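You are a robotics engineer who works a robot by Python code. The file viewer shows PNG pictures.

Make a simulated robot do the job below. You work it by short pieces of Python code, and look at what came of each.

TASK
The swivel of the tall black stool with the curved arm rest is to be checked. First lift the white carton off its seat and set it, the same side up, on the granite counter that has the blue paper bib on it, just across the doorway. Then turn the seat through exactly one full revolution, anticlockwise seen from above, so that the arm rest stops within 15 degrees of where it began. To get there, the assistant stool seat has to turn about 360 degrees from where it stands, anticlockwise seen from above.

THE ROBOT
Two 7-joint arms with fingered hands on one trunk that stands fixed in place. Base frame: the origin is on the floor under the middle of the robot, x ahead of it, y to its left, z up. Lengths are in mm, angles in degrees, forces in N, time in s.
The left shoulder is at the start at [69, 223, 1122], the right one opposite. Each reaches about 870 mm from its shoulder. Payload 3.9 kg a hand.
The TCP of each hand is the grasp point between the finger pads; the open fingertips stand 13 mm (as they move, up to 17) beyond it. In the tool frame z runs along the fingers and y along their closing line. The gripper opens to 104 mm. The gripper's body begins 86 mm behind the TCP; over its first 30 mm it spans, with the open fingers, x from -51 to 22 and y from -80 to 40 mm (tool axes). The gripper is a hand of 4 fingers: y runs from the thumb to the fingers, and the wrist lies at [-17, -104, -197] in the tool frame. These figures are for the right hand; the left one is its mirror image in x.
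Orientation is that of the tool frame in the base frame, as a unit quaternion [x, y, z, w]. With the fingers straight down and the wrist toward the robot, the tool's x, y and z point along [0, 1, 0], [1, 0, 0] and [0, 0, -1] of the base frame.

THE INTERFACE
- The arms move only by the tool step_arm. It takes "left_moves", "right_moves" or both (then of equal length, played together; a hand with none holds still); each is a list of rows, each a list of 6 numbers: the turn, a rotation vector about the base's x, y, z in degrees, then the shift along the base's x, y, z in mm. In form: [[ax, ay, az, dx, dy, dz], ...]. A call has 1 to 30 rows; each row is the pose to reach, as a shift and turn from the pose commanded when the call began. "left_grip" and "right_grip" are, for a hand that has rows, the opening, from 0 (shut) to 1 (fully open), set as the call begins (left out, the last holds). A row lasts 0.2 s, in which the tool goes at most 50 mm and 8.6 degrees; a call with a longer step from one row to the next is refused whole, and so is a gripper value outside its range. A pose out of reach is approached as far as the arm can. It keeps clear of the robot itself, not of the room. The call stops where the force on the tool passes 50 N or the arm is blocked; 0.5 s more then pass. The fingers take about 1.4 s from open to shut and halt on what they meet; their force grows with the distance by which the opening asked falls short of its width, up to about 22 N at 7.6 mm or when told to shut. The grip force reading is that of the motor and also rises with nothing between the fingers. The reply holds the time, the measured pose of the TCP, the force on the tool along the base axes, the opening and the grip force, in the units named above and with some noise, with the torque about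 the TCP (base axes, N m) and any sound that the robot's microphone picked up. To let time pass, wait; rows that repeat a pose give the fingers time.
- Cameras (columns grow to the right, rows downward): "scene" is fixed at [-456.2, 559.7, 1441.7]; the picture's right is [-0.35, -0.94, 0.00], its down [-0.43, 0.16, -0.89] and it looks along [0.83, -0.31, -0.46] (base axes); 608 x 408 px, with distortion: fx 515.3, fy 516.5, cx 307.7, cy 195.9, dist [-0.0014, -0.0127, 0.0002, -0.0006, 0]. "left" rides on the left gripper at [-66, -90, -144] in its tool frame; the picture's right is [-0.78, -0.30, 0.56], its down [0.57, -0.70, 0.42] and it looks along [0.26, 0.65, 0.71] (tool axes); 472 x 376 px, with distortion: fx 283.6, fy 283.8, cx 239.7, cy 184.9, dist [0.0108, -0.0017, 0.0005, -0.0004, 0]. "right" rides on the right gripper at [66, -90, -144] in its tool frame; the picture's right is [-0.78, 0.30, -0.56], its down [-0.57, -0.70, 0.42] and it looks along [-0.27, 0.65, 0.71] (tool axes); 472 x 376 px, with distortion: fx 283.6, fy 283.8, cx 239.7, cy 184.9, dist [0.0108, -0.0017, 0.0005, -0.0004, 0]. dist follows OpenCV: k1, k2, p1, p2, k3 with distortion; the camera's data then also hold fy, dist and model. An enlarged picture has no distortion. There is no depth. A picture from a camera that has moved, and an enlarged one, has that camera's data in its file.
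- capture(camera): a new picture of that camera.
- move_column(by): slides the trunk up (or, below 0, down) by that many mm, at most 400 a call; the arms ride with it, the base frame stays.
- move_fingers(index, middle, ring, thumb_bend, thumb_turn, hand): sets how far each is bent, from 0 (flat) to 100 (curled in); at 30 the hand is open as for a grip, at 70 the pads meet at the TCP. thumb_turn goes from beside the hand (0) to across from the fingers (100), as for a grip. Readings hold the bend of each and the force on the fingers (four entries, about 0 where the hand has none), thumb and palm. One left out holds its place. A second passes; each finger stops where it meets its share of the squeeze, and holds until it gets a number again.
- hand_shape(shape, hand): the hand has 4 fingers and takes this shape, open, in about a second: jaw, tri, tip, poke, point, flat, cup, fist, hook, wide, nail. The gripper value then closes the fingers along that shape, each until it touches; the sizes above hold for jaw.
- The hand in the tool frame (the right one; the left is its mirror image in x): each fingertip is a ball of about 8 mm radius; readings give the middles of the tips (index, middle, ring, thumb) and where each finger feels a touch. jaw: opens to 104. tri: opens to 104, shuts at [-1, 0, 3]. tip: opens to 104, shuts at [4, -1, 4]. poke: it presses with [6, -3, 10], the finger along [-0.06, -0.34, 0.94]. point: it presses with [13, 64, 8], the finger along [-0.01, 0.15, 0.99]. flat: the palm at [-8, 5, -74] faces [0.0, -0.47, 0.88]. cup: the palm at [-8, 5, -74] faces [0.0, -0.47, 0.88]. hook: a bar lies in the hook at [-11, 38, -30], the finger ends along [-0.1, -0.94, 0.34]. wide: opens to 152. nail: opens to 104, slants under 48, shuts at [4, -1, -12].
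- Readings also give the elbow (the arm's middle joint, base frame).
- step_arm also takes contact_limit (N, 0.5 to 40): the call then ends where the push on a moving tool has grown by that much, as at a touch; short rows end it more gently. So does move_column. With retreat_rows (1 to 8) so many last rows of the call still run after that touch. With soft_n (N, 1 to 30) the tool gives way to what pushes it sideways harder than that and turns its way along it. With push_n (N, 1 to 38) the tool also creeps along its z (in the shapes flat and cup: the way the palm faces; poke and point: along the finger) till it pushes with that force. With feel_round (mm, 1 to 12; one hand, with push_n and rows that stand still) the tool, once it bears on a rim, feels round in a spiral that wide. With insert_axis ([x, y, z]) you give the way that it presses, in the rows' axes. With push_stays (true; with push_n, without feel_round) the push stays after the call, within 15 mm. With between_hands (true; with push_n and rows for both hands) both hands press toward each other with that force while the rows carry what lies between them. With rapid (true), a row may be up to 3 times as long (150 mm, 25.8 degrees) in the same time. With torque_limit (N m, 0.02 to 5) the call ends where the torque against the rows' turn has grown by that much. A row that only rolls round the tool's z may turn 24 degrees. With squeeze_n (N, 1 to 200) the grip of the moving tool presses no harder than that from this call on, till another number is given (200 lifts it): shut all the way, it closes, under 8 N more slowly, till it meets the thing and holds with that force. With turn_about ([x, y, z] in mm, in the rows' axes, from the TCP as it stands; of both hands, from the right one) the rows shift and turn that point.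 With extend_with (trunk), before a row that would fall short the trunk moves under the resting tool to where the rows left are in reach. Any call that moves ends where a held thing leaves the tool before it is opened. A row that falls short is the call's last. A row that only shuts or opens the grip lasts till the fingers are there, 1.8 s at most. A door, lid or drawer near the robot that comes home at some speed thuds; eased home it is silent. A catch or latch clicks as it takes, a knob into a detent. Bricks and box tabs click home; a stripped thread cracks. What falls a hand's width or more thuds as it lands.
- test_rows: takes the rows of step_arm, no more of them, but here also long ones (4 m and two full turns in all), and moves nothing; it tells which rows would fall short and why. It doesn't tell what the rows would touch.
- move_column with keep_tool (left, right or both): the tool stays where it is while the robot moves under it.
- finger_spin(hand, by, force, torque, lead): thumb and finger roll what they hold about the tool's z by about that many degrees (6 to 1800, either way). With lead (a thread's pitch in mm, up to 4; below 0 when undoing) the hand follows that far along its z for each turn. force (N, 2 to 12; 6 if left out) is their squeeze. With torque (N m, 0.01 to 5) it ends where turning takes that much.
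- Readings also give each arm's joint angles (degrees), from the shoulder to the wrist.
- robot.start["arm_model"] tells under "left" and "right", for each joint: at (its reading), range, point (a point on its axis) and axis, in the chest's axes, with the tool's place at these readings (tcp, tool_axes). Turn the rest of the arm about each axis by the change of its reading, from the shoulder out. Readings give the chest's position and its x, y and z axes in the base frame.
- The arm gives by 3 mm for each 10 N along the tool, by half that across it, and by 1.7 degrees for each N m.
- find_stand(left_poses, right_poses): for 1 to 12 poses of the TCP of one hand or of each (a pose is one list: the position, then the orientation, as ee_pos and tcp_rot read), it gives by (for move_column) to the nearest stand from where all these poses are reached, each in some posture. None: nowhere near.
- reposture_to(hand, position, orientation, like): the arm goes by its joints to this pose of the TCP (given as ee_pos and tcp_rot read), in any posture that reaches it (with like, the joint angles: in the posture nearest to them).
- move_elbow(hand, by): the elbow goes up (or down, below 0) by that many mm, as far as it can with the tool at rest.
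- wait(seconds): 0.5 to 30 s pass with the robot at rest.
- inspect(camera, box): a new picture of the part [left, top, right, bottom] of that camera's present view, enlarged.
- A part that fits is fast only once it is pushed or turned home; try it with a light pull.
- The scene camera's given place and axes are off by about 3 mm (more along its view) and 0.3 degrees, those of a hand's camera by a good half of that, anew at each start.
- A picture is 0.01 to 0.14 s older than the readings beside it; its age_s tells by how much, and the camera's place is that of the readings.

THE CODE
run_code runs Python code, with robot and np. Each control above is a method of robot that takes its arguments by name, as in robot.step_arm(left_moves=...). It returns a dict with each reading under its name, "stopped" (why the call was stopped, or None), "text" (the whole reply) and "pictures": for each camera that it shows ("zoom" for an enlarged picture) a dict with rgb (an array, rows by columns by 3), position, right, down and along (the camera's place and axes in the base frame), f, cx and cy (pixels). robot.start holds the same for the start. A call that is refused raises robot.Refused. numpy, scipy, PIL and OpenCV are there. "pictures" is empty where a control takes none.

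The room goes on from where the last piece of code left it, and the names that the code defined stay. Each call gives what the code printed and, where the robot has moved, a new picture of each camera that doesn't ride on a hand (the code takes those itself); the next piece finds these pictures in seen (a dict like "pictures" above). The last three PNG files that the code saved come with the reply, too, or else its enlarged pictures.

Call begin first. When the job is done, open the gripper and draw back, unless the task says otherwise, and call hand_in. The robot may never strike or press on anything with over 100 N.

Request:
begin()

```text
The code runs in /workdir/runs/start0.
time_s: 0.0
left_ee_pos: [385.0, 467.3, 1077.1]
left_tcp_rot: [0.707, 0.707, 0.0, -0.001]
left_force: [0.6, -0.4, 0.5]
left_torque: [-0.03, -0.01, -0.01]
left_finger_gap: 103.9
left_grasp_force: 0.1
left_shape: jaw
left_bend: [30.0, 30.0, 30.0, 30.0, 98.0]
left_finger forces: [0.0, 0.0, 0.0, 0.1, 0.1, 0.0]
left_fingertips: [[-13.0, 59.3, 2.4], [11.4, 59.2, 4.2], [34.7, 60.1, 0.4], [-0.1, -59.9, 1.1]]
left_joint angles: [-2.8, 57.3, 50.1, 131.3, 74.9, -109.8, 14.6]
left_elbow: [76.5, 478.5, 984.5]
right_ee_pos: [618.2, 112.4, 1164.0]
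right_tcp_rot: [0.707, 0.707, 0.0, 0.0]
right_force: [-0.3, 0.0, -0.3]
right_torque: [0.01, 0.04, -0.03]
right_finger_gap: 103.7
right_grasp_force: 0.0
right_shape: jaw
right_bend: [30.0, 30.0, 30.0, 30.0, 98.0]
right_finger forces: [0.0, 0.1, 0.0, 0.0, 0.0, 0.0]
right_fingertips: [[11.8, 59.3, 3.7], [-10.9, 60.7, 3.2], [-34.8, 58.7, -0.6], [0.6, -59.4, 1.7]]
right_joint angles: [111.8, 25.1, -66.0, 53.6, -105.7, 87.8, -128.4]
right_elbow: [354.2, -191.8, 1267.4]
trunk travel left (down, up): [-575.0, 365.0]
chest position: [1.0, 0.2, 1122.5]
chest axes: [[1.0, -0.0002, -0.0002], [0.0002, 1.0, -0.0002], [0.0002, 0.0002, 1.0]]
at 0 s; pictures: scene
```

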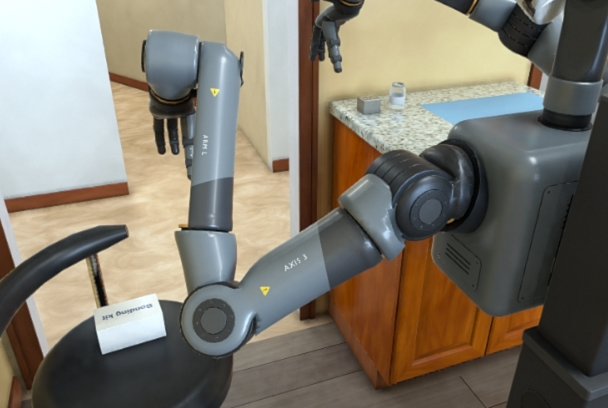

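```python
import numpy as np, cv2, json
from PIL import Image
print(robot.start.keys())
print(json.dumps(robot.start['arm_model'],default=str))
for c in ['left','right']:
    r=robot.capture(camera=c)
    p=r['pictures'][c]
    print({k:v for k,v in p.items() if k!='rgb'})
    Image.fromarray(p['rgb']).resize((944,752),Image.LANCZOS).save(f'{c}.png')
p=robot.start['pictures']['scene']
print({k:v for k,v in p.items() if k!='rgb'})
Image.fromarray(p['rgb']).resize((1216,816),Image.LANCZOS).save('scene.png')
```

```text
dict_keys(['stopped', 'text', 'time_s', 'left_ee_pos', 'left_tcp_rot', 'left_force', 'left_torque', 'left_finger_gap', 'left_grasp_force', 'left_shape', 'left_bend', 'left_finger forces', 'left_fingertips', 'left_joint angles', 'left_elbow', 'right_ee_pos', 'right_tcp_rot', 'right_force', 'right_torque', 'right_finger_gap', 'right_grasp_force', 'right_shape', 'right_bend', 'right_finger forces', 'right_fingertips', 'right_joint angles', 'right_elbow', 'trunk travel left (down, up)', 'chest position', 'chest axes', 'pictures', 'arm_model'])
{"left": {"at": [-2.77, 57.3, 50.13, 131.35, 74.85, -109.81, 14.62], "range": [[-66.0, 170.0], [-23.0, 147.0], [-147.0, 147.0], [2.0, 144.0], [-164.0, 164.0], [-115.0, 115.0], [-172.0, 172.0]], "point": [[69.8, 153.3, 0.1], [68.8, 222.8, 0.1], [65.6, 295.8, -46.6], [78.0, 478.7, -137.4], [147.2, 480.0, -48.1], [280.8, 484.5, 151.0], [313.9, 484.5, 107.1]], "axis": [[0.0, -0.9553, -0.2957], [0.9988, 0.0143, -0.046], [0.0368, -0.8413, 0.5392], [0.7467, -0.3354, -0.5744], [-0.5229, 0.2377, -0.8186], [-0.2017, -0.9676, -0.1521], [-0.602, 0.0, 0.7985]], "slides": [false, false, false, false, false, false, false], "tcp": [385.3, 467.7, -45.5], "tool_axes": [[0.0002, 1.0, 0.0002], [1.0, -0.0002, 0.0002], [0.0002, 0.0002, -1.0]]},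 "right": {"at": [111.78, 25.1, -66.05, 53.64, -105.72, 87.81, -128.36], "range": [[-66.0, 170.0], [-23.0, 147.0], [-147.0, 147.0], [2.0, 144.0], [-164.0, 164.0], [-115.0, 115.0], [-172.0, 172.0]], "point": [[69.8, -153.8, 0.1], [88.9, -214.9, 26.9], [168.7, -216.9, 60.9], [353.8, -192.1, 144.4], [433.0, -124.7, 188.8], [514.5, 95.1, 239.2], [547.6, 95.1, 195.3]], "axis": [[0.0, -0.9554, 0.2953], [0.3712, -0.2743, -0.8871], [0.9197, -0.023, 0.3919], [-0.3912, -0.1396, 0.9097], [0.5181, 0.7835, 0.343], [-0.6262, 0.6206, -0.4718], [0.602, 0.0003, -0.7985]], "slides": [false, false, false, false, false, false, false], "tcp": [619.0, 112.0, 42.7], "tool_axes": [[-0.0002, 1.0, 0.0003], [1.0, 0.0002, 0.0002], [0.0002, 0.0003, -1.0]]}}
{'position': array([ 295.8,  400.6, 1220.5]), 'right': array([-0.2984, -0.7754, -0.5565]), 'down': array([-0.7007,  0.5739, -0.4238]), 'along': array([ 0.648 ,  0.2635, -0.7146]), 'f': 283.6, 'cx': 239.7, 'cy': 184.9, 'fy': 283.8, 'dist': array([ 0.0108, -0.0017,  0.0005, -0.0004,  0.    ]), 'model': 'radial', 'age_s': 0.052}
{'position': array([ 530.3,  179.1, 1306.7]), 'right': array([ 0.2976, -0.7743,  0.5584]), 'down': array([-0.701 , -0.5744, -0.4228]), 'along': array([ 0.6481, -0.2657, -0.7137]), 'f': 283.6, 'cx': 239.7, 'cy': 184.9, 'fy': 283.8, 'dist': array([ 0.0108, -0.0017,  0.0005, -0.0004,  0.    ]), 'model': 'radial', 'age_s': 0.031}
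{'position': array([-456.2,  559.7, 1441.7]), 'right': array([-0.3481, -0.9375,  0.    ]), 'down': array([-0.4312,  0.1601, -0.888 ]), 'along': array([ 0.8324, -0.3091, -0.4599]), 'f': 515.3, 'cx': 307.7, 'cy': 195.9, 'fy': 516.5, 'dist': array([-0.0014, -0.0127,  0.0002, -0.0006,  0.    ]), 'model': 'radial', 'age_s': 0.102}
at 0 s; pictures: left.png, right.png, scene.png
```

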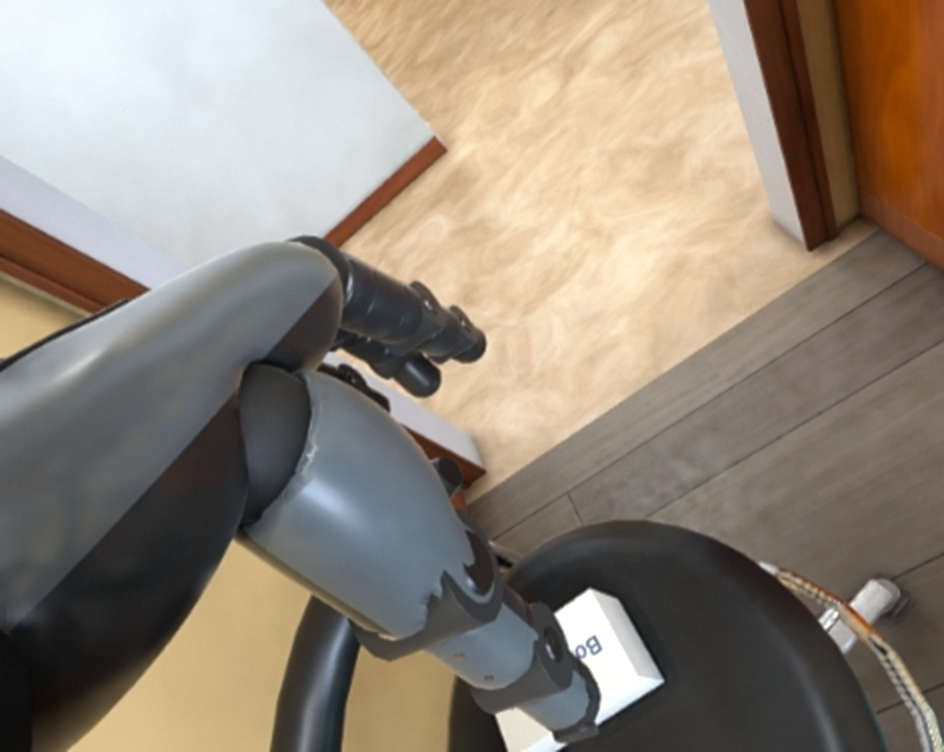

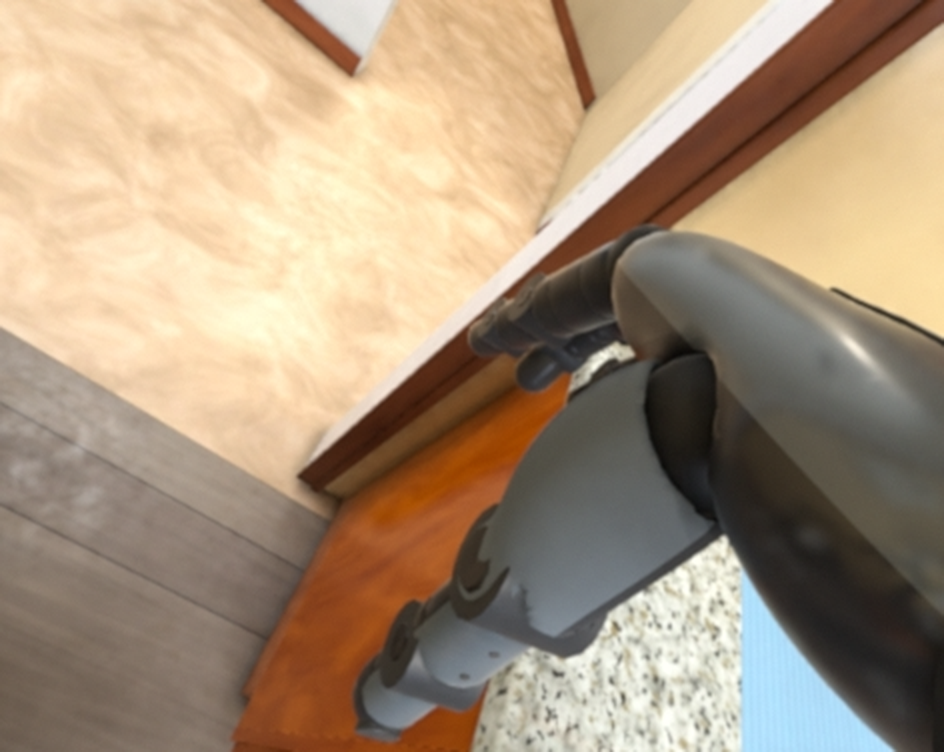

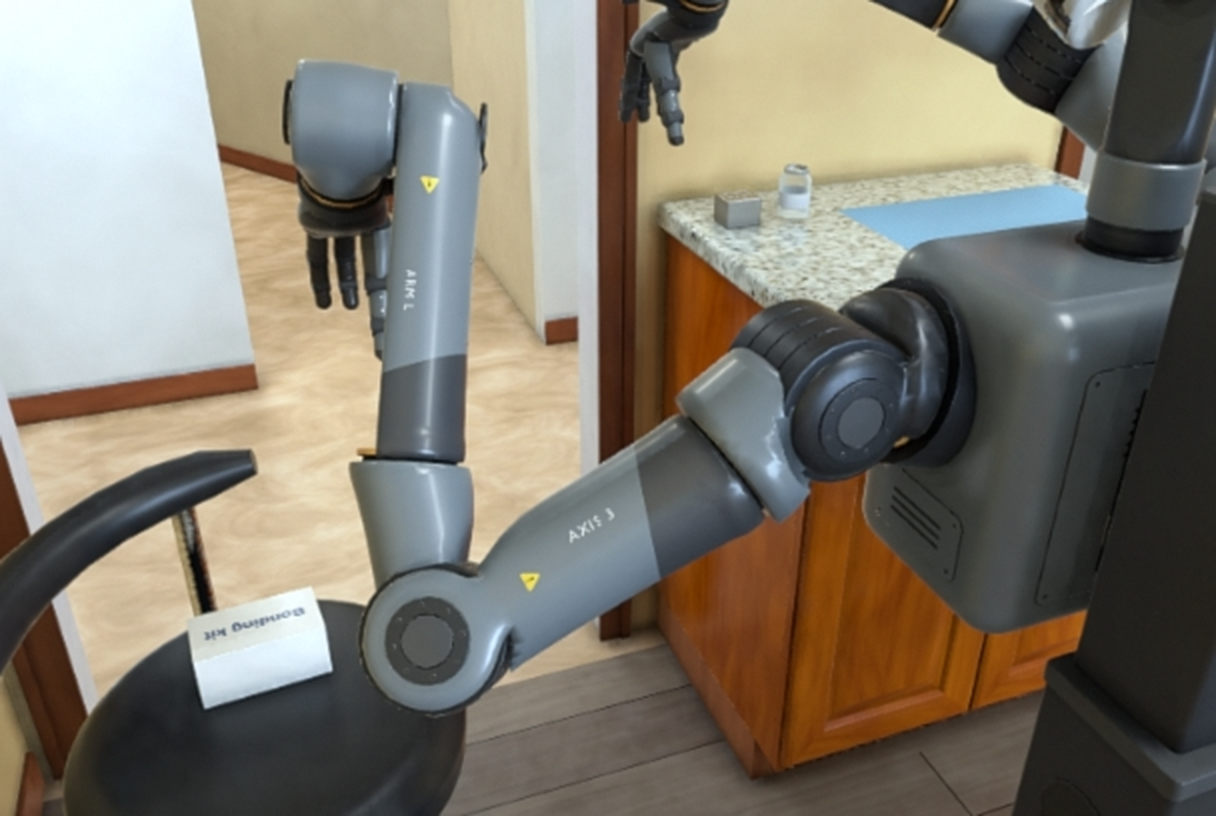

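```python
from scipy.spatial.transform import Rotation as R
import pickle, os
def ray(p,u,v):
    K=np.array([[p['f'],0,p['cx']],[0,p.get('fy',p['f']),p['cy']],[0,0,1]])
    d=np.array(p.get('dist',np.zeros(5)),float)
    x,y=cv2.undistortPoints(np.array([[[u,v]]],float),K,d)[0,0]
    w=np.array(p['right'])*x+np.array(p['down'])*y+np.array(p['along'])
    return np.array(p['position'],float), w/np.linalg.norm(w)
def onz(p,u,v,z):
    o,w=ray(p,u,v); return o+w*(z-o[2])/w[2]
def tri(*obs):
    A=np.zeros((3,3));b=np.zeros(3);rs=[ray(*o) for o in obs]
    for o,w in rs:
        M=np.eye(3)-np.outer(w,w);A+=M;b+=M@o
    X=np.linalg.solve(A,b)
    return X.round(1),[round(float(np.linalg.norm(np.cross(X-o,w))),1) for o,w in rs]
def proj(p,X):
    X=np.atleast_2d(np.array(X,float))-np.array(p['position'])
    C=np.stack([X@np.array(p['right']),X@np.array(p['down']),X@np.array(p['along'])],1)
    K=np.array([[p['f'],0,p['cx']],[0,p.get('fy',p['f']),p['cy']],[0,0,1]])
    d=np.array(p.get('dist',np.zeros(5)),float)
    return cv2.projectPoints(C,np.zeros(3),np.zeros(3),K,d)[0][:,0]
PIC={}
def snap(c,name,scale=2,save=True):
    p=robot.capture(camera=c)['pictures'][c];PIC[name]=p
    if save:
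        h,w=p['rgb'].shape[:2]
        Image.fromarray(p['rgb']).resize((w*scale,h*scale),Image.LANCZOS).save(name+'.png')
    return p
def zoom(c,box,name):
    p=robot.inspect(camera=c,box=box)['pictures']['zoom'];PIC[name]=p
    Image.fromarray(p['rgb']).save(name+'.png');print(name,p['rgb'].shape)
    return p
PIC['s0']=robot.start['pictures']['scene']
snap('left','l0',save=False);snap('right','r0',save=False)
zoom('scene',[0,200,260,408],'sz0')
zoom('scene',[300,50,560,200],'sz1')
zoom('left',[200,230,472,376],'lz0')
```

```text
sz0 (410, 608, 3)
sz1 (410, 608, 3)
lz0 (376, 472, 3)
at 0 s; pictures: sz0.png, sz1.png, lz0.png
```

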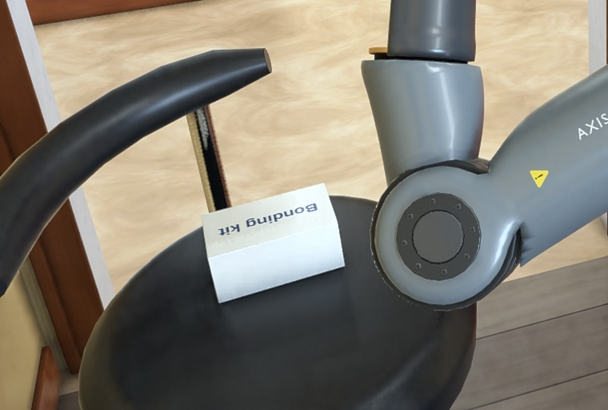

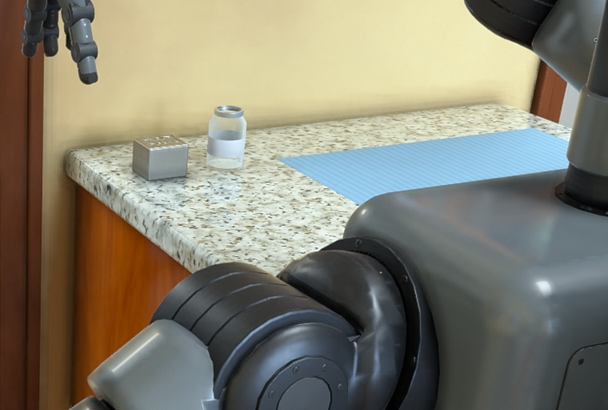

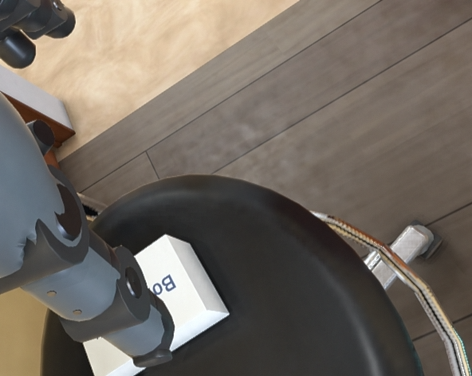

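```python
s=PIC['sz0'];l=PIC['lz0']
print('top far right',tri((s,324,183),(l,165,235)))
print('top near right',tri((s,338,222),(l,209,309)))
print('bot near right',tri((s,344,266),(l,229,314)))
s0=PIC['s0'];l0=PIC['l0'];r0=PIC['r0']
print('right door frame foot',tri((s0,300,320),(l0,405,125),(r0,150,238)))
print('cab foot',onz(s0,376,388,0),onz(s0,329,316,0),onz(s0,520,343,0))
print('left door foot',onz(l0,243,236,0),onz(l0,235,250,0))
print('wall corner', tri((s0,128,194),(l0,222,75),(r0,177,38)))
```

```text
top far right (array([440.2, 553.9, 780.7]), [4.1, 4.1])
top near right (array([373. , 546.4, 780.1]), [4.9, 4.9])
bot near right (array([371.7, 548.1, 725.5]), [4.3, 4.3])
right door frame foot (array([1090.7,   11.9,   18.6]), [6.7, 6.1, 4.1])
cab foot [ 685.3021956  -122.44422169    0.        ] [1096.57446338 -112.39216408    0.        ] [ 687.49429926 -755.19079761    0.        ]
left door foot [1089.37864886  948.20240647    0.        ] [1044.58460302 1020.86758619    0.        ]
wall corner (array([2520.1,  609.9,    6.6]), [11.8, 9.5, 7.0])
at 0 s; pictures: none, as the robot has not moved
```

```python
for uv in [(202,214),(324,183),(338,222),(209,257)]: print(onz(s,*uv,780).round())
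for uv in [(219,303),(344,266)]: print(onz(s,*uv,725).round())
print('seat edge l')
for uv in [(42,340),(60,270),(95,215),(140,187),(200,175),(260,185),(320,222),(370,280),(405,340)]: print(onz(l,*uv,700).round())
print('seat edge s')
for uv in [(79,380),(95,330),(130,280),(190,235),(345,196),(476,340),(462,390)]: print(onz(s,*uv,700).round())
s1=PIC['sz1']
for z in [850,880,900,920]:
  print(z,[onz(s1,*uv,z).round() for uv in [(66,151),(278,158),(356,205),(530,128),(160,178),(226,168),(500,104)]])
```

```text
[436. 677. 780.]
[445. 557. 780.]
[377. 551. 780.]
[368. 670. 780.]
[365. 671. 725.]
[375. 552. 725.]
seat edge l
[432. 761. 700.]
[489. 713. 700.]
[524. 647. 700.]
[525. 581. 700.]
[501. 513. 700.]
[461. 464. 700.]
[407. 435. 700.]
[351. 428. 700.]
[306. 432. 700.]
seat edge s
[336. 797. 700.]
[397. 788. 700.]
[459. 760. 700.]
[511. 703. 700.]
[521. 537. 700.]
[257. 445. 700.]
[203. 471. 700.]
850 [array([1325., -187.,  850.]), array([1170., -495.,  850.]), array([ 934., -482.,  850.]), array([ 1167., -1001.,   850.]), array([1145., -270.,  850.]), array([1153., -390.,  850.]), array([ 1315., -1060.,   850.])]
880 [array([1235., -149.,  880.]), array([1087., -441.,  880.]), array([ 863., -429.,  880.]), array([1085., -921.,  880.]), array([1063., -228.,  880.]), array([1071., -342.,  880.]), array([1226., -978.,  880.])]
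900 [array([1174., -124.,  900.]), array([1032., -406.,  900.]), array([ 816., -394.,  900.]), array([1030., -869.,  900.]), array([1009., -200.,  900.]), array([1017., -310.,  900.]), array([1166., -923.,  900.])]
920 [array([1114.,  -98.,  920.]), array([ 977., -370.,  920.]), array([ 769., -359.,  920.]), array([ 975., -816.,  920.]), array([ 955., -172.,  920.]), array([ 963., -278.,  920.]), array([1106., -869.,  920.])]
at 0 s; pictures: none, as the robot has not moved
```

```python
ST={}
def upd(r):
    for k,v in r.items():
        if k not in('pictures','text'): ST[k]=v
    return r
upd(robot.start)
def pose(h): return np.array(ST[h+'_ee_pos'],float), R.from_quat(ST[h+'_tcp_rot'])
RD=R.from_matrix(np.array([[0,1,0],[1,0,0],[0,0,-1.]]).T)
def rz(a): return R.from_euler('z',a,degrees=True)
def ori(yaw=0,pitch=0,roll=0):
    # pitch>0: fingers point forward (about tool x); roll about closing line
    return rz(yaw)*R.from_euler('y',-pitch,degrees=True)*R.from_euler('x',roll,degrees=True)*RD
def mkrows(h,wps,mm=35,deg=6,start=None):
    p0,r0=start if start else pose(h);rows=[];pp,rp=p0,r0
    for p,r in wps:
        p=pp if p is None else np.array(p,float); r=rp if r is None else r
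        dv=(r*rp.inv()).as_rotvec()
        n=max(1,int(np.ceil(max(np.linalg.norm(p-pp)/mm,np.degrees(np.linalg.norm(dv))/deg))))
        for i in range(1,n+1):
            ri=R.from_rotvec(dv*i/n)*rp; pi=pp+(p-pp)*i/n
            rows.append([float(x) for x in np.r_[np.degrees((ri*r0.inv()).as_rotvec()),pi-p0]])
        pp,rp=p,r
    return rows
def show(h,r=None):
    if r is not None and r.get('stopped'): print('STOPPED',r['stopped'])
    print(h,'t',ST['time_s'],'pos',ST[h+'_ee_pos'],'rot',ST[h+'_tcp_rot'],'F',ST[h+'_force'],'T',ST[h+'_torque'],'gap',ST[h+'_finger_gap'],'elbow',ST[h+'_elbow'],'q',ST[h+'_joint angles'],'chest',ST['chest position'][2])
def test(h,wps,**k):
    rows=mkrows(h,wps,**k)
    r=robot.test_rows(**{h+'_moves':rows});print(len(rows),r['text']);return r
def go(h,wps,mm=35,deg=6,grip=None,quiet=False,**k):
    rows=mkrows(h,wps,mm,deg)
    assert len(rows)<=30,len(rows)
    a={h+'_moves':rows}
    if grip is not None:a[h+'_grip']=grip
    r=upd(robot.step_arm(**a,**k))
    if not quiet or r['stopped']: show(h,r)
    return r
CAM={'left':np.array([-66,-90,-144.]),'right':np.array([66,-90,-144.])}
def tcp_for_cam(h,c,r): return np.array(c)-r.apply(CAM[h])
r=ori(65,-15);p=tcp_for_cam('left',[260,330,1400],r);print(p)
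test('left',[([385,467,1200],None),(p,r)])
```

```text
[ 221.17233817  402.903115   1237.61296696]
16 left hand would fall short: row 13, 14, 15, 16 (row 13: joint 1, 6 at its end (1 is at the shoulder); short by 16.0 mm and 6.0 degrees; another posture of the arm reaches the last pose; with extend_with the robot looks for a place from which the rows are in reach)
left fingertips at the last pose, as now bent (base frame): [[256.0, 449.0, 1219.0], [236.0, 460.0, 1218.0], [214.0, 471.0, 1221.0], [197.0, 351.0, 1251.0]]
at 0 s; pictures: scene
```

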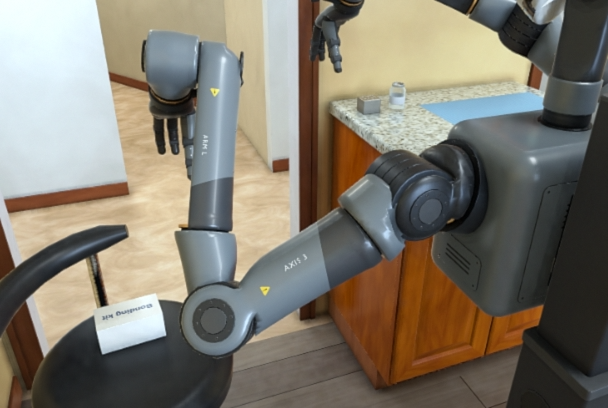

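```python
AM=robot.start['arm_model']
def fk(h,q,cz=None):
    m=AM[h];Rm=np.eye(3);t=np.zeros(3);pts=[];axs=[]
    for i in range(7):
        a=np.array(m['axis'][i]);a=a/np.linalg.norm(a);p=np.array(m['point'][i])
        pts.append(Rm@p+t);axs.append(Rm@a)
        Ri=R.from_rotvec(a*np.radians(q[i]-m['at'][i])).as_matrix()
        t=t+Rm@(p-Ri@p);Rm=Rm@Ri
    off=np.array([0,0,ST['chest position'][2] if cz is None else cz])
    return Rm@np.array(m['tcp'])+t+off, Rm@np.array(m['tool_axes']).T, np.array(pts)+off, np.array(axs)
def ik(h,p,r,q0,cz=None,it=80):
    q=np.array(q0,float);rg=np.array(AM[h]['range']);Rt=r.as_matrix()
    for _ in range(it):
        P,Rm,pts,axs=fk(h,q,cz)
        e=np.r_[np.array(p)-P,200*R.from_matrix(Rt@Rm.T).as_rotvec()]
        if np.linalg.norm(e)<0.3:break
        J=np.vstack([np.cross(axs,P-pts).T,200*axs.T])
        free=np.ones(7,bool)
        for _ in range(3):
            Jf=J*free
            dq=np.degrees(Jf.T@np.linalg.solve(Jf@Jf.T+100*np.eye(6),e))
            bad=((q+dq<rg[:,0]+2)&(dq<0)&(q<rg[:,0]+2.5))|((q+dq>rg[:,1]-2)&(dq>0)&(q>rg[:,1]-2.5))
            if not (bad&free).any():break
            free&=~bad
        dq*=min(1,15/max(1e-6,abs(dq).max()))
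        q=np.clip(q+dq,rg[:,0]+2,rg[:,1]-2)
    return q,np.linalg.norm(e)
r=upd(robot.move_column(by=180));show('left',r)
r=ori(50,0);p=tcp_for_cam('left',[300,370,1400],r);print(p)
test('left',[(p,r)])
```

```text
left t 2.8 pos [386.3, 468.5, 1254.6] rot [0.707, 0.707, -0.001, -0.001] F [0.8, -0.4, -1.0] T [0.04, -0.02, -0.02] gap 103.9 elbow [80.7, 478.3, 1164.6] q [-2.7, 57.2, 50.1, 131.3, 74.8, -109.9, 14.5] chest 1302.4
[ 307.29195163  481.36798212 1256.        ]
9 left hand would fall short: row 8, 9 (row 8: joint 4 at its end (1 is at the shoulder); short by 10.0 mm and 6.0 degrees; another posture of the arm reaches the last pose; with extend_with the robot looks for a place from which the rows are in reach)
left fingertips at the last pose, as now bent (base frame): [[354.0, 518.0, 1255.0], [337.0, 534.0, 1254.0], [318.0, 549.0, 1258.0], [268.0, 435.0, 1257.0]]
at 3 s; pictures: scene
```

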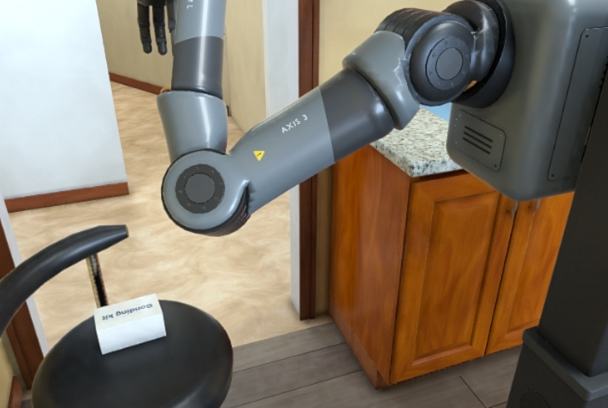

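```python
snap('scene','s1',save=False);snap('right','r1');snap('left','l1')
zoom('scene',[0,200,300,408],'sz2')
```

```text
sz2 (410, 608, 3)
at 3 s; pictures: r1.png, l1.png, sz2.png
```

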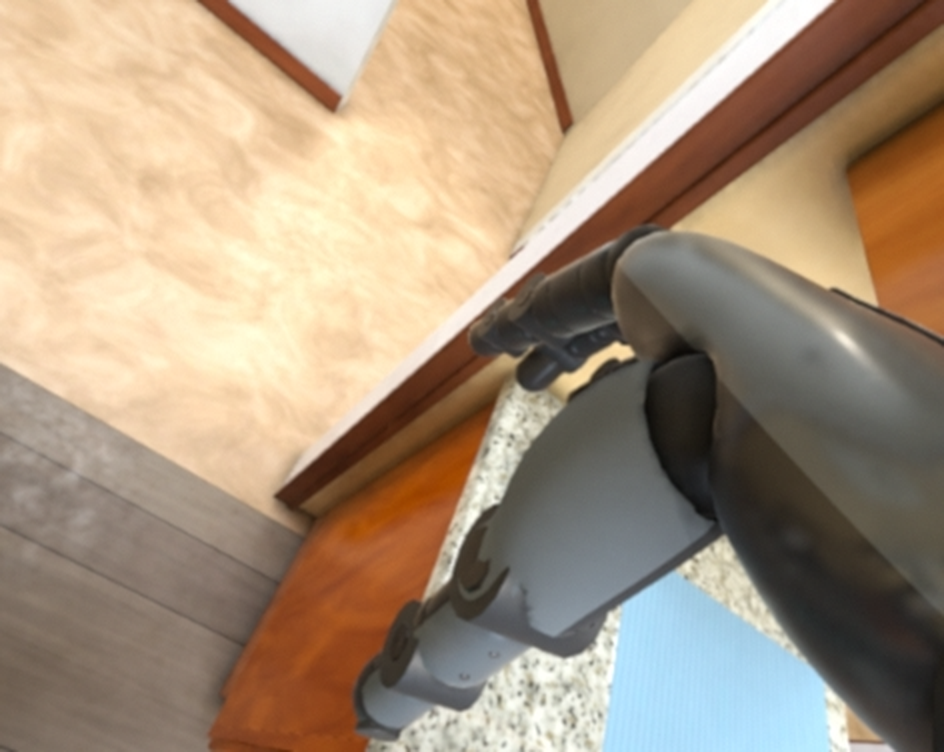

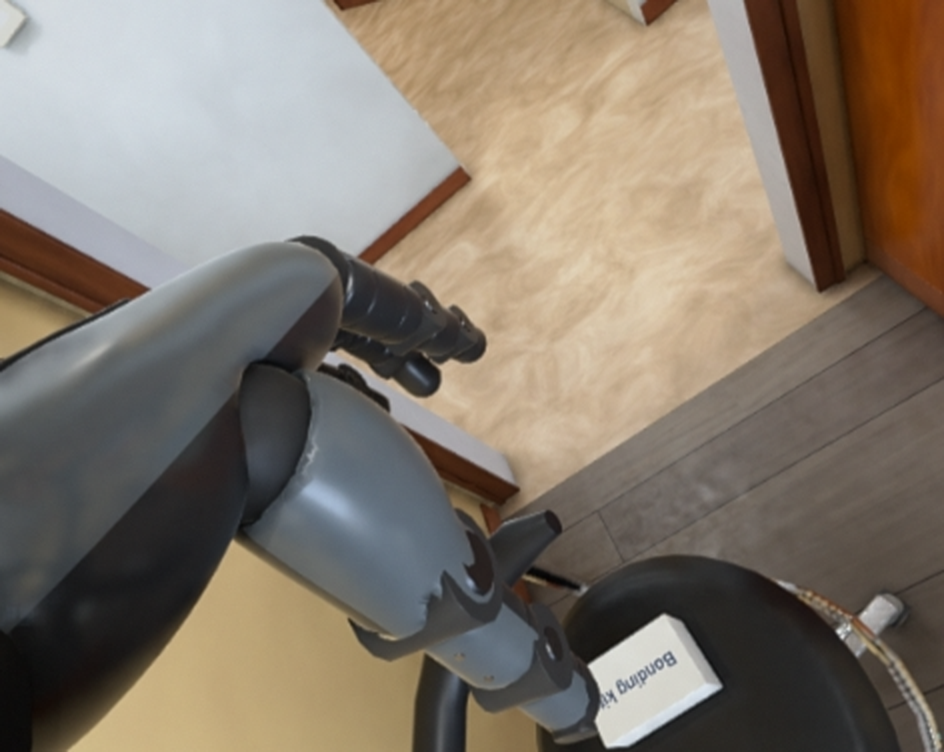

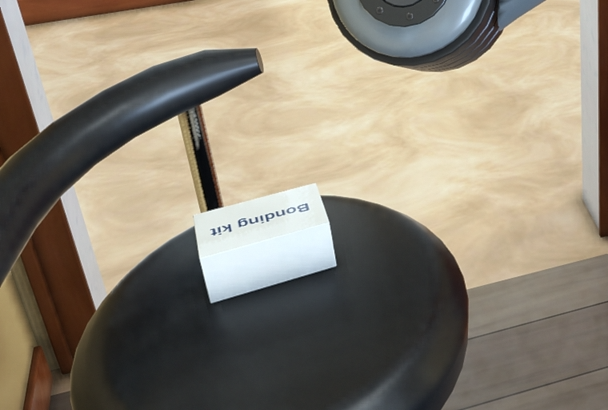

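```python
l1=PIC['l1'];r1=PIC['r1'];s1=PIC['s1'];sz2=PIC['sz2']
print('armrest tip',tri((sz2,259,61),(l1,552/2,522/2)))
print('counter corner',onz(s1,411,166,920))
print('bib far left',tri((PIC['sz1'],278,158),(r1,622/2,590/2)))
print('bib far right',tri((PIC['sz1'],530,128),(r1,826/2,668/2)))
r=ori(55,0)
test('left',[([340,520,1200],r)])
```

```text
armrest tip (array([541.5, 590.3, 878.8]), [3.2, 3.2])
counter corner [549.67846151 -87.078781   920.        ]
bib far left (array([ 843.4, -289.5,  971.4]), [6.3, 6.3])
bib far right (array([ 967.9, -807.4,  921.2]), [2.0, 2.0])
10 every row is in reach
left fingertips at the last pose, as now bent (base frame): [[383.0, 561.0, 1199.0], [365.0, 575.0, 1198.0], [345.0, 589.0, 1202.0], [305.0, 470.0, 1201.0]]
at 3 s; pictures: scene
```

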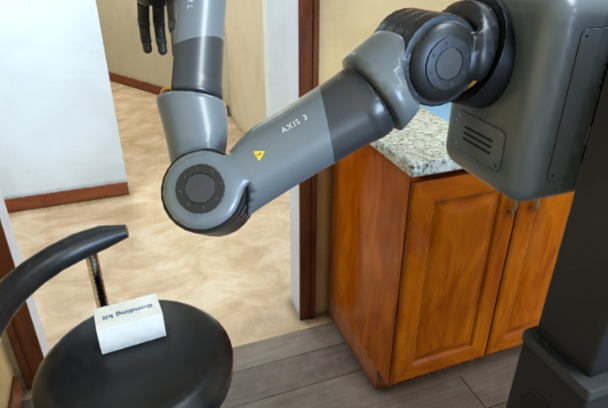

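```python
go('left',[([340,520,1200],ori(55,0))])
snap('left','l2')
```

```text
left t 5.1 pos [338.9, 519.9, 1201.1] rot [0.302, 0.953, 0.001, 0.001] F [-1.0, -0.5, 0.0] T [0.01, 0.01, 0.02] gap 103.9 elbow [-33.2, 478.9, 1211.5] q [-33.7, 61.8, 51.7, 141.2, 51.7, -104.1, 64.0] chest 1302.4
at 5 s; pictures: scene, l2.png
```

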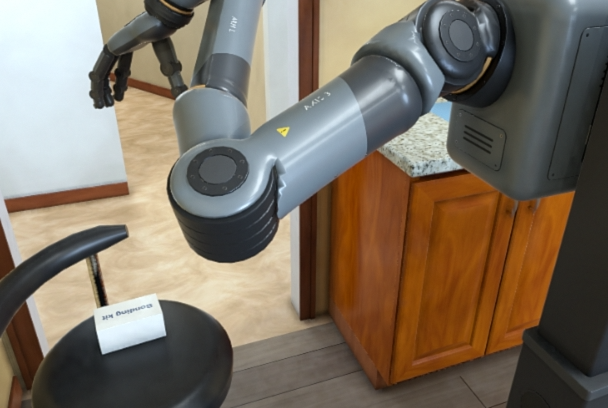

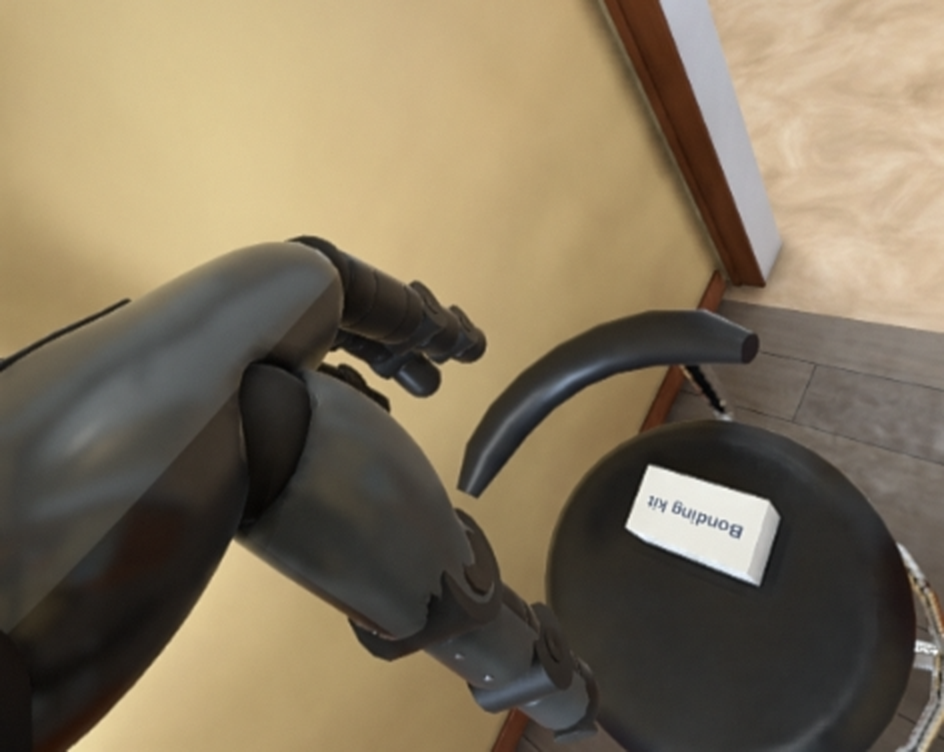

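```python
zoom('left',[210,130,472,376],'lz2')
go('left',[([480,520,1150],ori(85,0))])
snap('left','l3')
```

```text
lz2 (376, 472, 3)
left t 7.0 pos [479.1, 520.4, 1150.2] rot [0.04, 0.999, -0.002, -0.003] F [-0.2, 0.4, 0.0] T [-0.03, 0.02, 0.01] gap 103.9 elbow [113.2, 511.4, 1335.1] q [10.5, 95.9, -11.8, 116.5, 60.8, -100.6, 111.7] chest 1305.6
at 7 s; pictures: scene, lz2.png, l3.png
```

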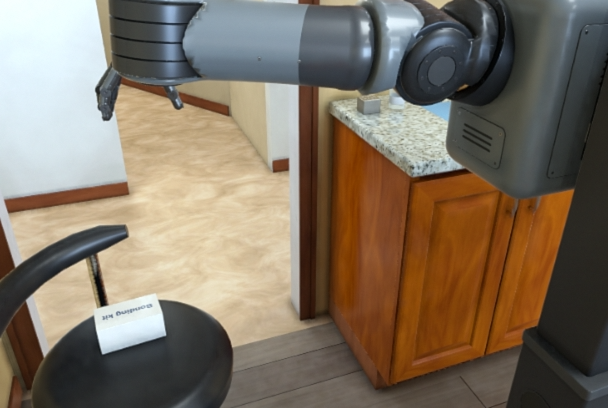

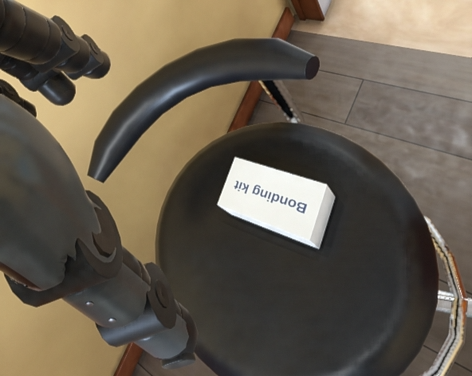

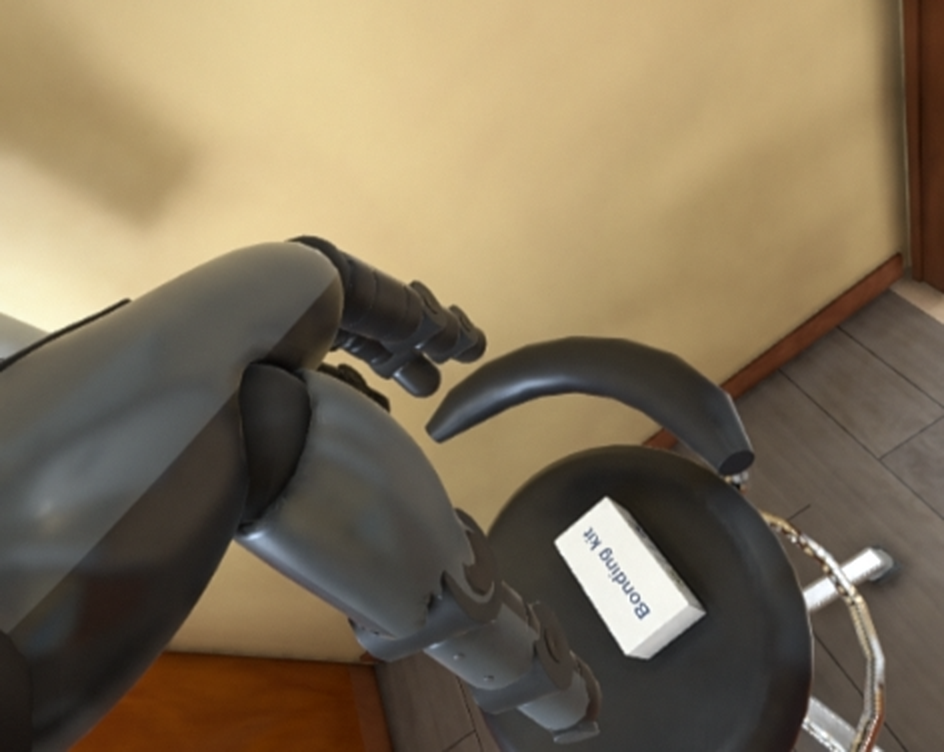

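```python
zoom('left',[200,150,472,376],'lz3')
l2=PIC['l2'];l3=PIC['l3'];lz2=PIC['lz2']
def h2(u,v): return ((u-.5)/2,(v-.5)/2)
print('tip A',tri((l2,*h2(749,347)),(l3,*h2(736,461)),(sz2,259,61)))
print('tip B',tri((l2,*h2(468,492)),(l3,*h2(432,435))))
print('c far-left',tri((lz2,234,156),(l3,*h2(607,496)),(sz2,194,214)))
print('c near-left',tri((lz2,217,204),(l3,*h2(555,542)),(sz2,201,256)))
print('c far-right',tri((lz2,327,184),(l3,*h2(686,602)),(sz2,316,183)))
print('c near-right',tri((lz2,308,239),(l3,*h2(626,654)),(sz2,329,221)))
print('c far-right bot',tri((lz2,336,196),(l3,*h2(706,613))))
print('c near-right bot',tri((lz2,319,249),(l3,*h2(648,659)),(sz2,337,265)))
print('wall foot',[onz(l3,*h2(*uv),0).round() for uv in [(898,280),(740,395),(660,447),(375,662),(390,750)]])
print('wall foot',[onz(l2,*h2(*uv),0).round() for uv in [(722,300),(660,425),(510,750)]])
```

```text
lz3 (376, 472, 3)
tip A (array([546.9, 589.3, 875.4]), [2.6, 1.9, 4.4])
tip B (array([319.1, 814.3, 845.5]), [0.9, 0.9])
c far-left (array([435.1, 672. , 778.3]), [2.3, 2.5, 4.7])
c near-left (array([366.2, 665. , 779.5]), [2.8, 2.6, 5.4])
c far-right (array([444.2, 553.5, 779.3]), [3.6, 1.2, 3.7])
c near-right (array([376.5, 547.3, 780.3]), [1.9, 2.2, 4.0])
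c far-right bot (array([443.7, 548.5, 729.9]), [0.8, 0.8])
c near-right bot (array([375. , 546.4, 724.4]), [2.7, 1.6, 4.3])
wall foot [array([1068., 1043.,    0.]), array([ 669., 1044.,    0.]), array([ 453., 1058.,    0.]), array([-517., 1049.,    0.]), array([-534.,  838.,    0.])]
wall foot [array([1044., 1039.,    0.]), array([ 667., 1047.,    0.]), array([-173., 1042.,    0.])]
at 7 s; pictures: lz3.png
```

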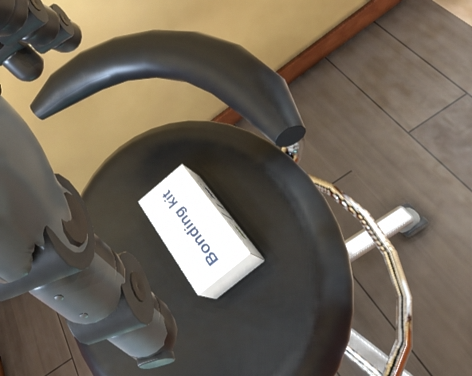

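```python
show('right')
wps=[([480,-120,1250],ori(-20,0))]
test('right',wps)
```

```text
right t 7.0 pos [620.7, 112.5, 1344.9] rot [0.707, 0.707, 0.0, 0.0] F [0.1, -0.3, -0.8] T [0.01, 0.02, -0.02] gap 103.7 elbow [355.8, -192.7, 1448.2] q [111.5, 25.3, -66.3, 54.2, -105.8, 87.6, -128.0] chest 1305.6
9 every row is in reach
right fingertips at the last pose, as now bent (base frame): [[538.0, -129.0, 1247.0], [531.0, -151.0, 1246.0], [523.0, -174.0, 1250.0], [422.0, -100.0, 1249.0]]
at 7 s; pictures: scene
```

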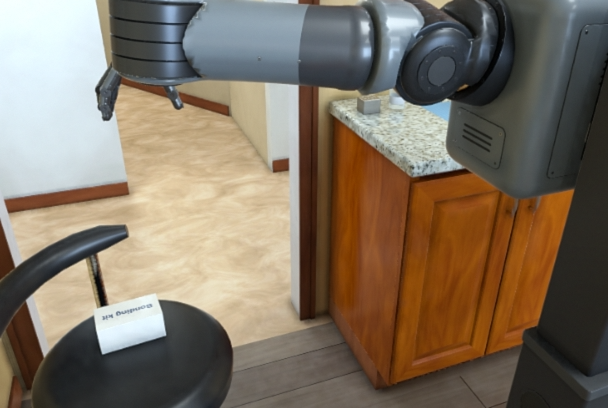

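```python
go('right',wps)
snap('right','r2')
```

```text
right t 9.4 pos [478.7, -119.6, 1248.7] rot [0.819, 0.574, 0.0, 0.0] F [0.0, -0.3, 0.3] T [0.0, 0.02, 0.0] gap 103.7 elbow [266.2, -425.7, 1423.6] q [95.4, 74.2, -65.0, 118.9, -102.4, 95.4, -96.3] chest 1305.6
at 9 s; pictures: scene, r2.png
```

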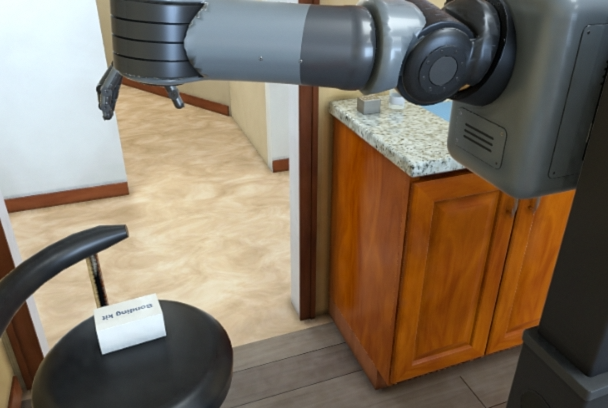

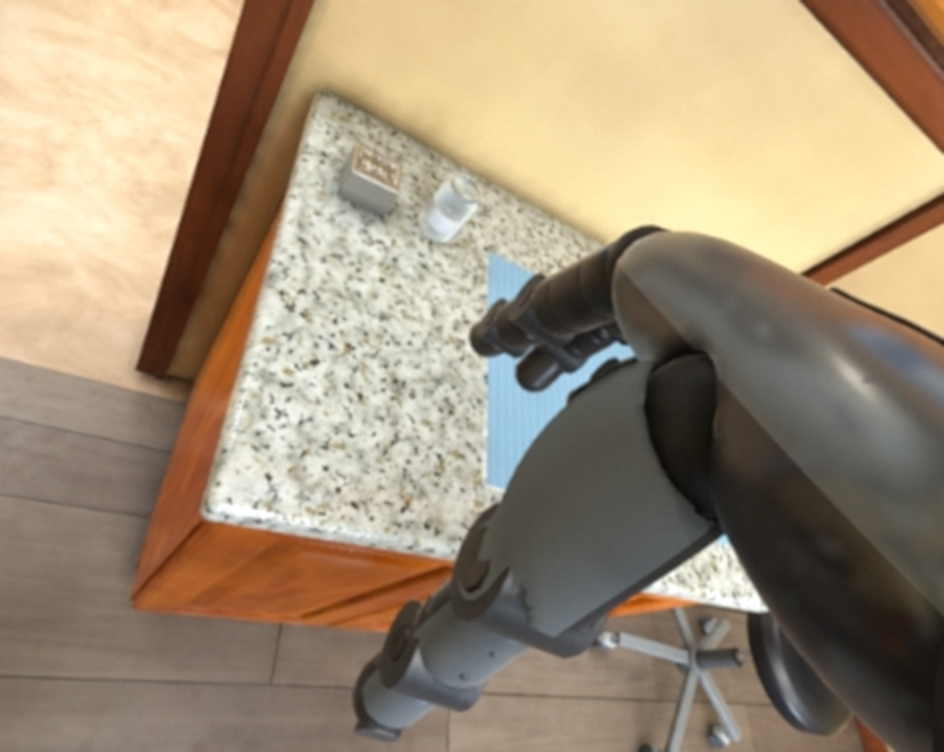

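```python
r2=PIC['r2'];sz1=PIC['sz1']
print('bib far left',tri((sz1,278,158),(r2,*h2(490,253))))
print('corner',tri((s1,411,167),(r2,*h2(206,511))))
print('far corner',tri((sz1,68,150),(r2,*h2(320,93))))
for uv in [(206,511),(450,552),(488,484),(490,253),(320,93),(760,608)]: print(uv,onz(r2,*h2(*uv),915).round())
print('other stool base',onz(r2,*h2(695,660),100).round(), onz(r2,*h2(760,640),550).round())
```

```text
bib far left (array([ 933.5, -341.2,  936.1]), [0.4, 0.4])
corner (array([550.1, -89.3, 916.6]), [1.4, 1.4])
far corner (array([1070.7,  -87.3,  932.1]), [4.8, 4.8])
(206, 511) [550. -91. 915.]
(450, 552) [ 551. -311.  915.]
(488, 484) [ 628. -354.  915.]
(490, 253) [ 958. -355.  915.]
(320, 93) [1089.  -93.  915.]
(760, 608) [ 549. -805.  915.]
other stool base [  582. -1714.   100.] [  579. -1372.   550.]
at 9 s; pictures: none, as the robot has not moved
```

```python
q0=ST['left_joint angles']
print(fk('left',q0)[0],ST['left_ee_pos'])
for cz in [1150,1200,1250,1305]:
    q,e=ik('left',[405.5,609.5,750],ori(4.5),q0,cz);print('pick',cz,q.round(),round(e,1),fk('left',q,cz)[2][3].round())
    for P in [(630,-180),(650,-200),(670,-215)]:
        for z in (945,1020):
            q2,e=ik('left',[*P,z],ori(-35),[90,20,-60,40,100,-80,90],cz);print('   place',P,z,q2.round(),round(e,1))
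wr=[([420,-500,1250],ori(25,0))]
test('right',wr)
```

```text
[ 478.71028     519.70508587 1150.9427983 ] [479.2, 520.8, 1149.2]
pick 1150 [-27. 100. -20.  98.  95.  -7.   4.] 0.2 [  66.  511. 1187.]
   place (630, -180) 945 [ 89.  19. -82.  77.  64. -54.  50.] 0.0
   place (630, -180) 1020 [ 95.  21. -76.  77.  70. -61.  47.] 0.1
   place (650, -200) 945 [ 90.  13. -81.  65.  67. -53.  45.] 0.0
   place (650, -200) 1020 [ 96.  14. -76.  66.  73. -59.  42.] 0.0
   place (670, -215) 945 [ 92.   5. -80.  52.  71. -52.  38.] 0.0
   place (670, -215) 1020 [ 98.   7. -75.  52.  76. -58.  35.] 0.0
pick 1200 [ -5.  95. -50.  91.  60.   2.  36.] 0.1 [  80.  513. 1201.]
   place (630, -180) 945 [ 85.  17. -85.  74.  60. -50.  52.] 0.0
   place (630, -180) 1020 [ 91.  20. -80.  77.  66. -57.  49.] 0.3
   place (650, -200) 945 [ 87.  10. -84.  63.  64. -49.  46.] 0.0
   place (650, -200) 1020 [ 92.  13. -79.  66.  69. -55.  44.] 0.0
   place (670, -215) 945 [ 88.   2. -83.  49.  69. -48.  38.] 0.1
   place (670, -215) 1020 [ 94.   6. -78.  53.  73. -54.  37.] 0.0
pick 1250 [ -2.  85. -54.  80.  42.   5.  48.] 0.1 [  83.  509. 1200.]
   place (630, -180) 945 [ 82.  14. -88.  70.  56. -46.  54.] 0.0
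   place (630, -180) 1020 [ 87.  18. -83.  76.  62. -52.  51.] 0.0
   place (650, -200) 945 [ 83.   7. -87.  58.  61. -45.  47.] 0.0
   place (650, -200) 1020 [ 89.  12. -83.  64.  65. -51.  46.] 0.0
   place (670, -215) 945 [ 84.  -2. -85.  42.  68. -43.  37.] 0.2
   place (670, -215) 1020 [ 90.   4. -81.  51.  70. -50.  38.] 0.0
pick 1305 [  2.  74. -58.  66.  30.   9.  56.] 0.1 [  93.  493. 1200.]
   place (630, -180) 945 [ 77.  10. -92.  64.  53. -41.  54.] 0.1
   place (630, -180) 1020 [ 83.  16. -87.  72.  57. -48.  53.] 0.0
   place (650, -200) 945 [ 78.   2. -90.  50.  60. -39.  46.] 0.1
   place (650, -200) 1020 [ 84.   8. -86.  60.  62. -46.  47.] 0.0
   place (670, -215) 945 [  84.  -15. -100.   21.   89.  -34.   27.] 0.8
   place (670, -215) 1020 [ 86.  -0. -85.  45.  68. -45.  38.] 0.1
11 right hand would fall short: row 7, 8, 9, 10, 11 (row 7: joint 7 at its end (1 is at the shoulder); short by 11.0 mm and 1.0 degrees; another posture of the arm reaches the last pose; with extend_with the robot looks for a place from which the rows are in reach)
right fingertips at the last pose, as now bent (base frame): [[468.0, -465.0, 1248.0], [479.0, -485.0, 1247.0], [489.0, -507.0, 1251.0], [365.0, -526.0, 1250.0]]
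at 9 s; pictures: scene
```

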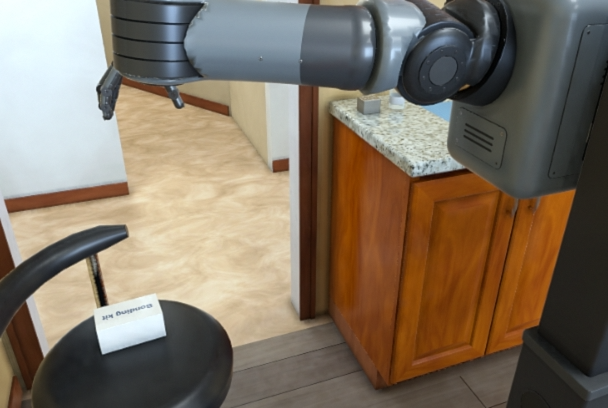

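```python
for P,o in [([450,-520,1150],ori(10,0)),([450,-520,1200],ori(10,20)),([430,-520,1180],ori(-10,0)),([450,-520,1220],ori(25,25))]:
    test('right',[(P,o)])
```

```text
12 right hand would fall short: row 9, 10, 11, 12 (row 9: joint 7 at its end (1 is at the shoulder); short by 22.0 mm and 2.0 degrees; another posture of the arm reaches the last pose; with extend_with the robot looks for a place from which the rows are in reach)
right fingertips at the last pose, as now bent (base frame): [[506.0, -499.0, 1148.0], [511.0, -521.0, 1147.0], [515.0, -545.0, 1151.0], [391.0, -531.0, 1150.0]]
12 right hand would fall short: row 9, 10, 11, 12 (row 9: joint 7 at its end (1 is at the shoulder); short by 30.0 mm and 3.0 degrees; another posture of the arm reaches the last pose; with extend_with the robot looks for a place from which the rows are in reach)
right fingertips at the last pose, as now bent (base frame): [[503.0, -499.0, 1219.0], [509.0, -522.0, 1218.0], [511.0, -545.0, 1222.0], [395.0, -530.0, 1180.0]]
12 right hand would fall short: row 11, 12 (row 11: joint 7 at its end (1 is at the shoulder); short by 6.0 mm and 0.0 degrees; another posture of the arm reaches the last pose; with extend_with the robot looks for a place from which the rows are in reach)
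right fingertips at the last pose, as now bent (base frame): [[490.0, -519.0, 1178.0], [487.0, -542.0, 1177.0], [483.0, -566.0, 1181.0], [371.0, -510.0, 1180.0]]
12 right hand would fall short: row 7, 8, 9, 10, 11, 12 (row 7: joint 7 at its end (1 is at the shoulder); short by 6.0 mm and 1.0 degrees; another posture of the arm reaches the last pose; with extend_with the robot looks for a place from which the rows are in reach)
right fingertips at the last pose, as now bent (base frame): [[494.0, -487.0, 1243.0], [505.0, -507.0, 1243.0], [514.0, -529.0, 1247.0], [401.0, -543.0, 1195.0]]
at 9 s; pictures: scene
```

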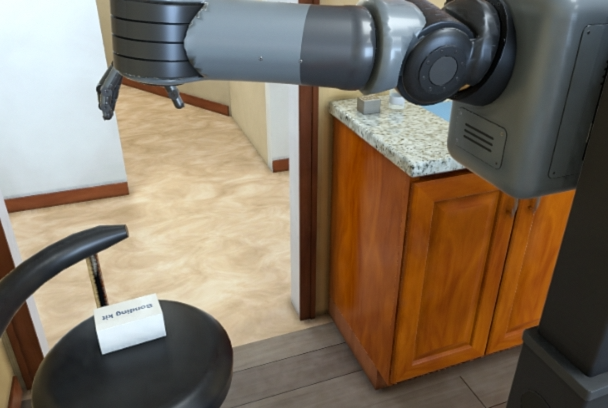

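```python
wr=[([430,-500,1250],ori(-25,0))]
t=test('right',wr)
if 'every row' in t['text']: go('right',wr)
wl=[([405.5,609.5,1000],ori(4.5))]
test('left',wl+[([405.5,609.5,750],ori(4.5))])
```

```text
11 every row is in reach
right fingertips at the last pose, as now bent (base frame): [[488.0, -515.0, 1248.0], [479.0, -536.0, 1247.0], [469.0, -558.0, 1251.0], [375.0, -475.0, 1250.0]]
right t 12.2 pos [429.9, -500.7, 1250.3] rot [0.843, 0.538, 0.001, -0.001] F [1.0, -0.3, 0.1] T [-0.01, -0.03, 0.0] gap 103.7 elbow [-14.9, -469.2, 1421.9] q [81.4, 134.4, -77.8, 109.6, -80.6, 60.0, -158.1] chest 1302.3
22 every row is in reach
left fingertips at the last pose, as now bent (base frame): [[467.0, 601.0, 749.0], [466.0, 624.0, 748.0], [464.0, 648.0, 751.0], [347.0, 604.0, 750.0]]
at 12 s; pictures: scene
```

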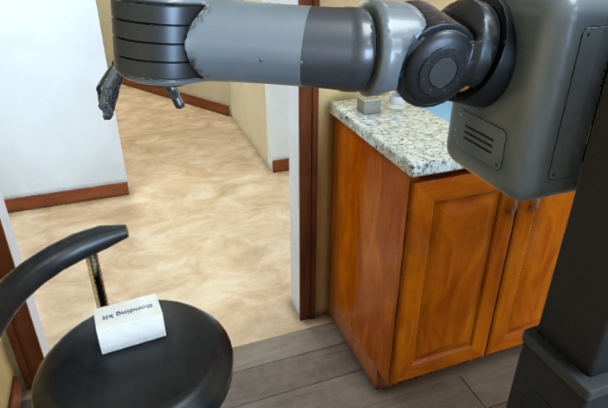

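```python
go('left',[([405.5,606,1000],ori(4.5))])
go('left',[([405.5,606,900],ori(4.5))])
snap('left','l4')
```

```text
left t 15.4 pos [406.6, 605.1, 1000.5] rot [0.679, 0.734, 0.002, 0.003] F [0.2, 0.7, 0.0] T [0.03, -0.03, 0.05] gap 103.9 elbow [-24.7, 496.3, 1254.8] q [-42.0, 72.4, 28.6, 106.1, 77.9, -43.9, -0.5] chest 1302.2
left t 16.6 pos [405.6, 604.5, 899.4] rot [0.679, 0.734, -0.004, 0.0] F [0.4, -0.5, 0.2] T [0.01, 0.0, 0.0] gap 103.9 elbow [-5.3, 488.0, 1217.5] q [-31.4, 69.2, 9.2, 97.1, 72.8, -34.5, -2.9] chest 1304.9
at 17 s; pictures: scene, l4.png
```

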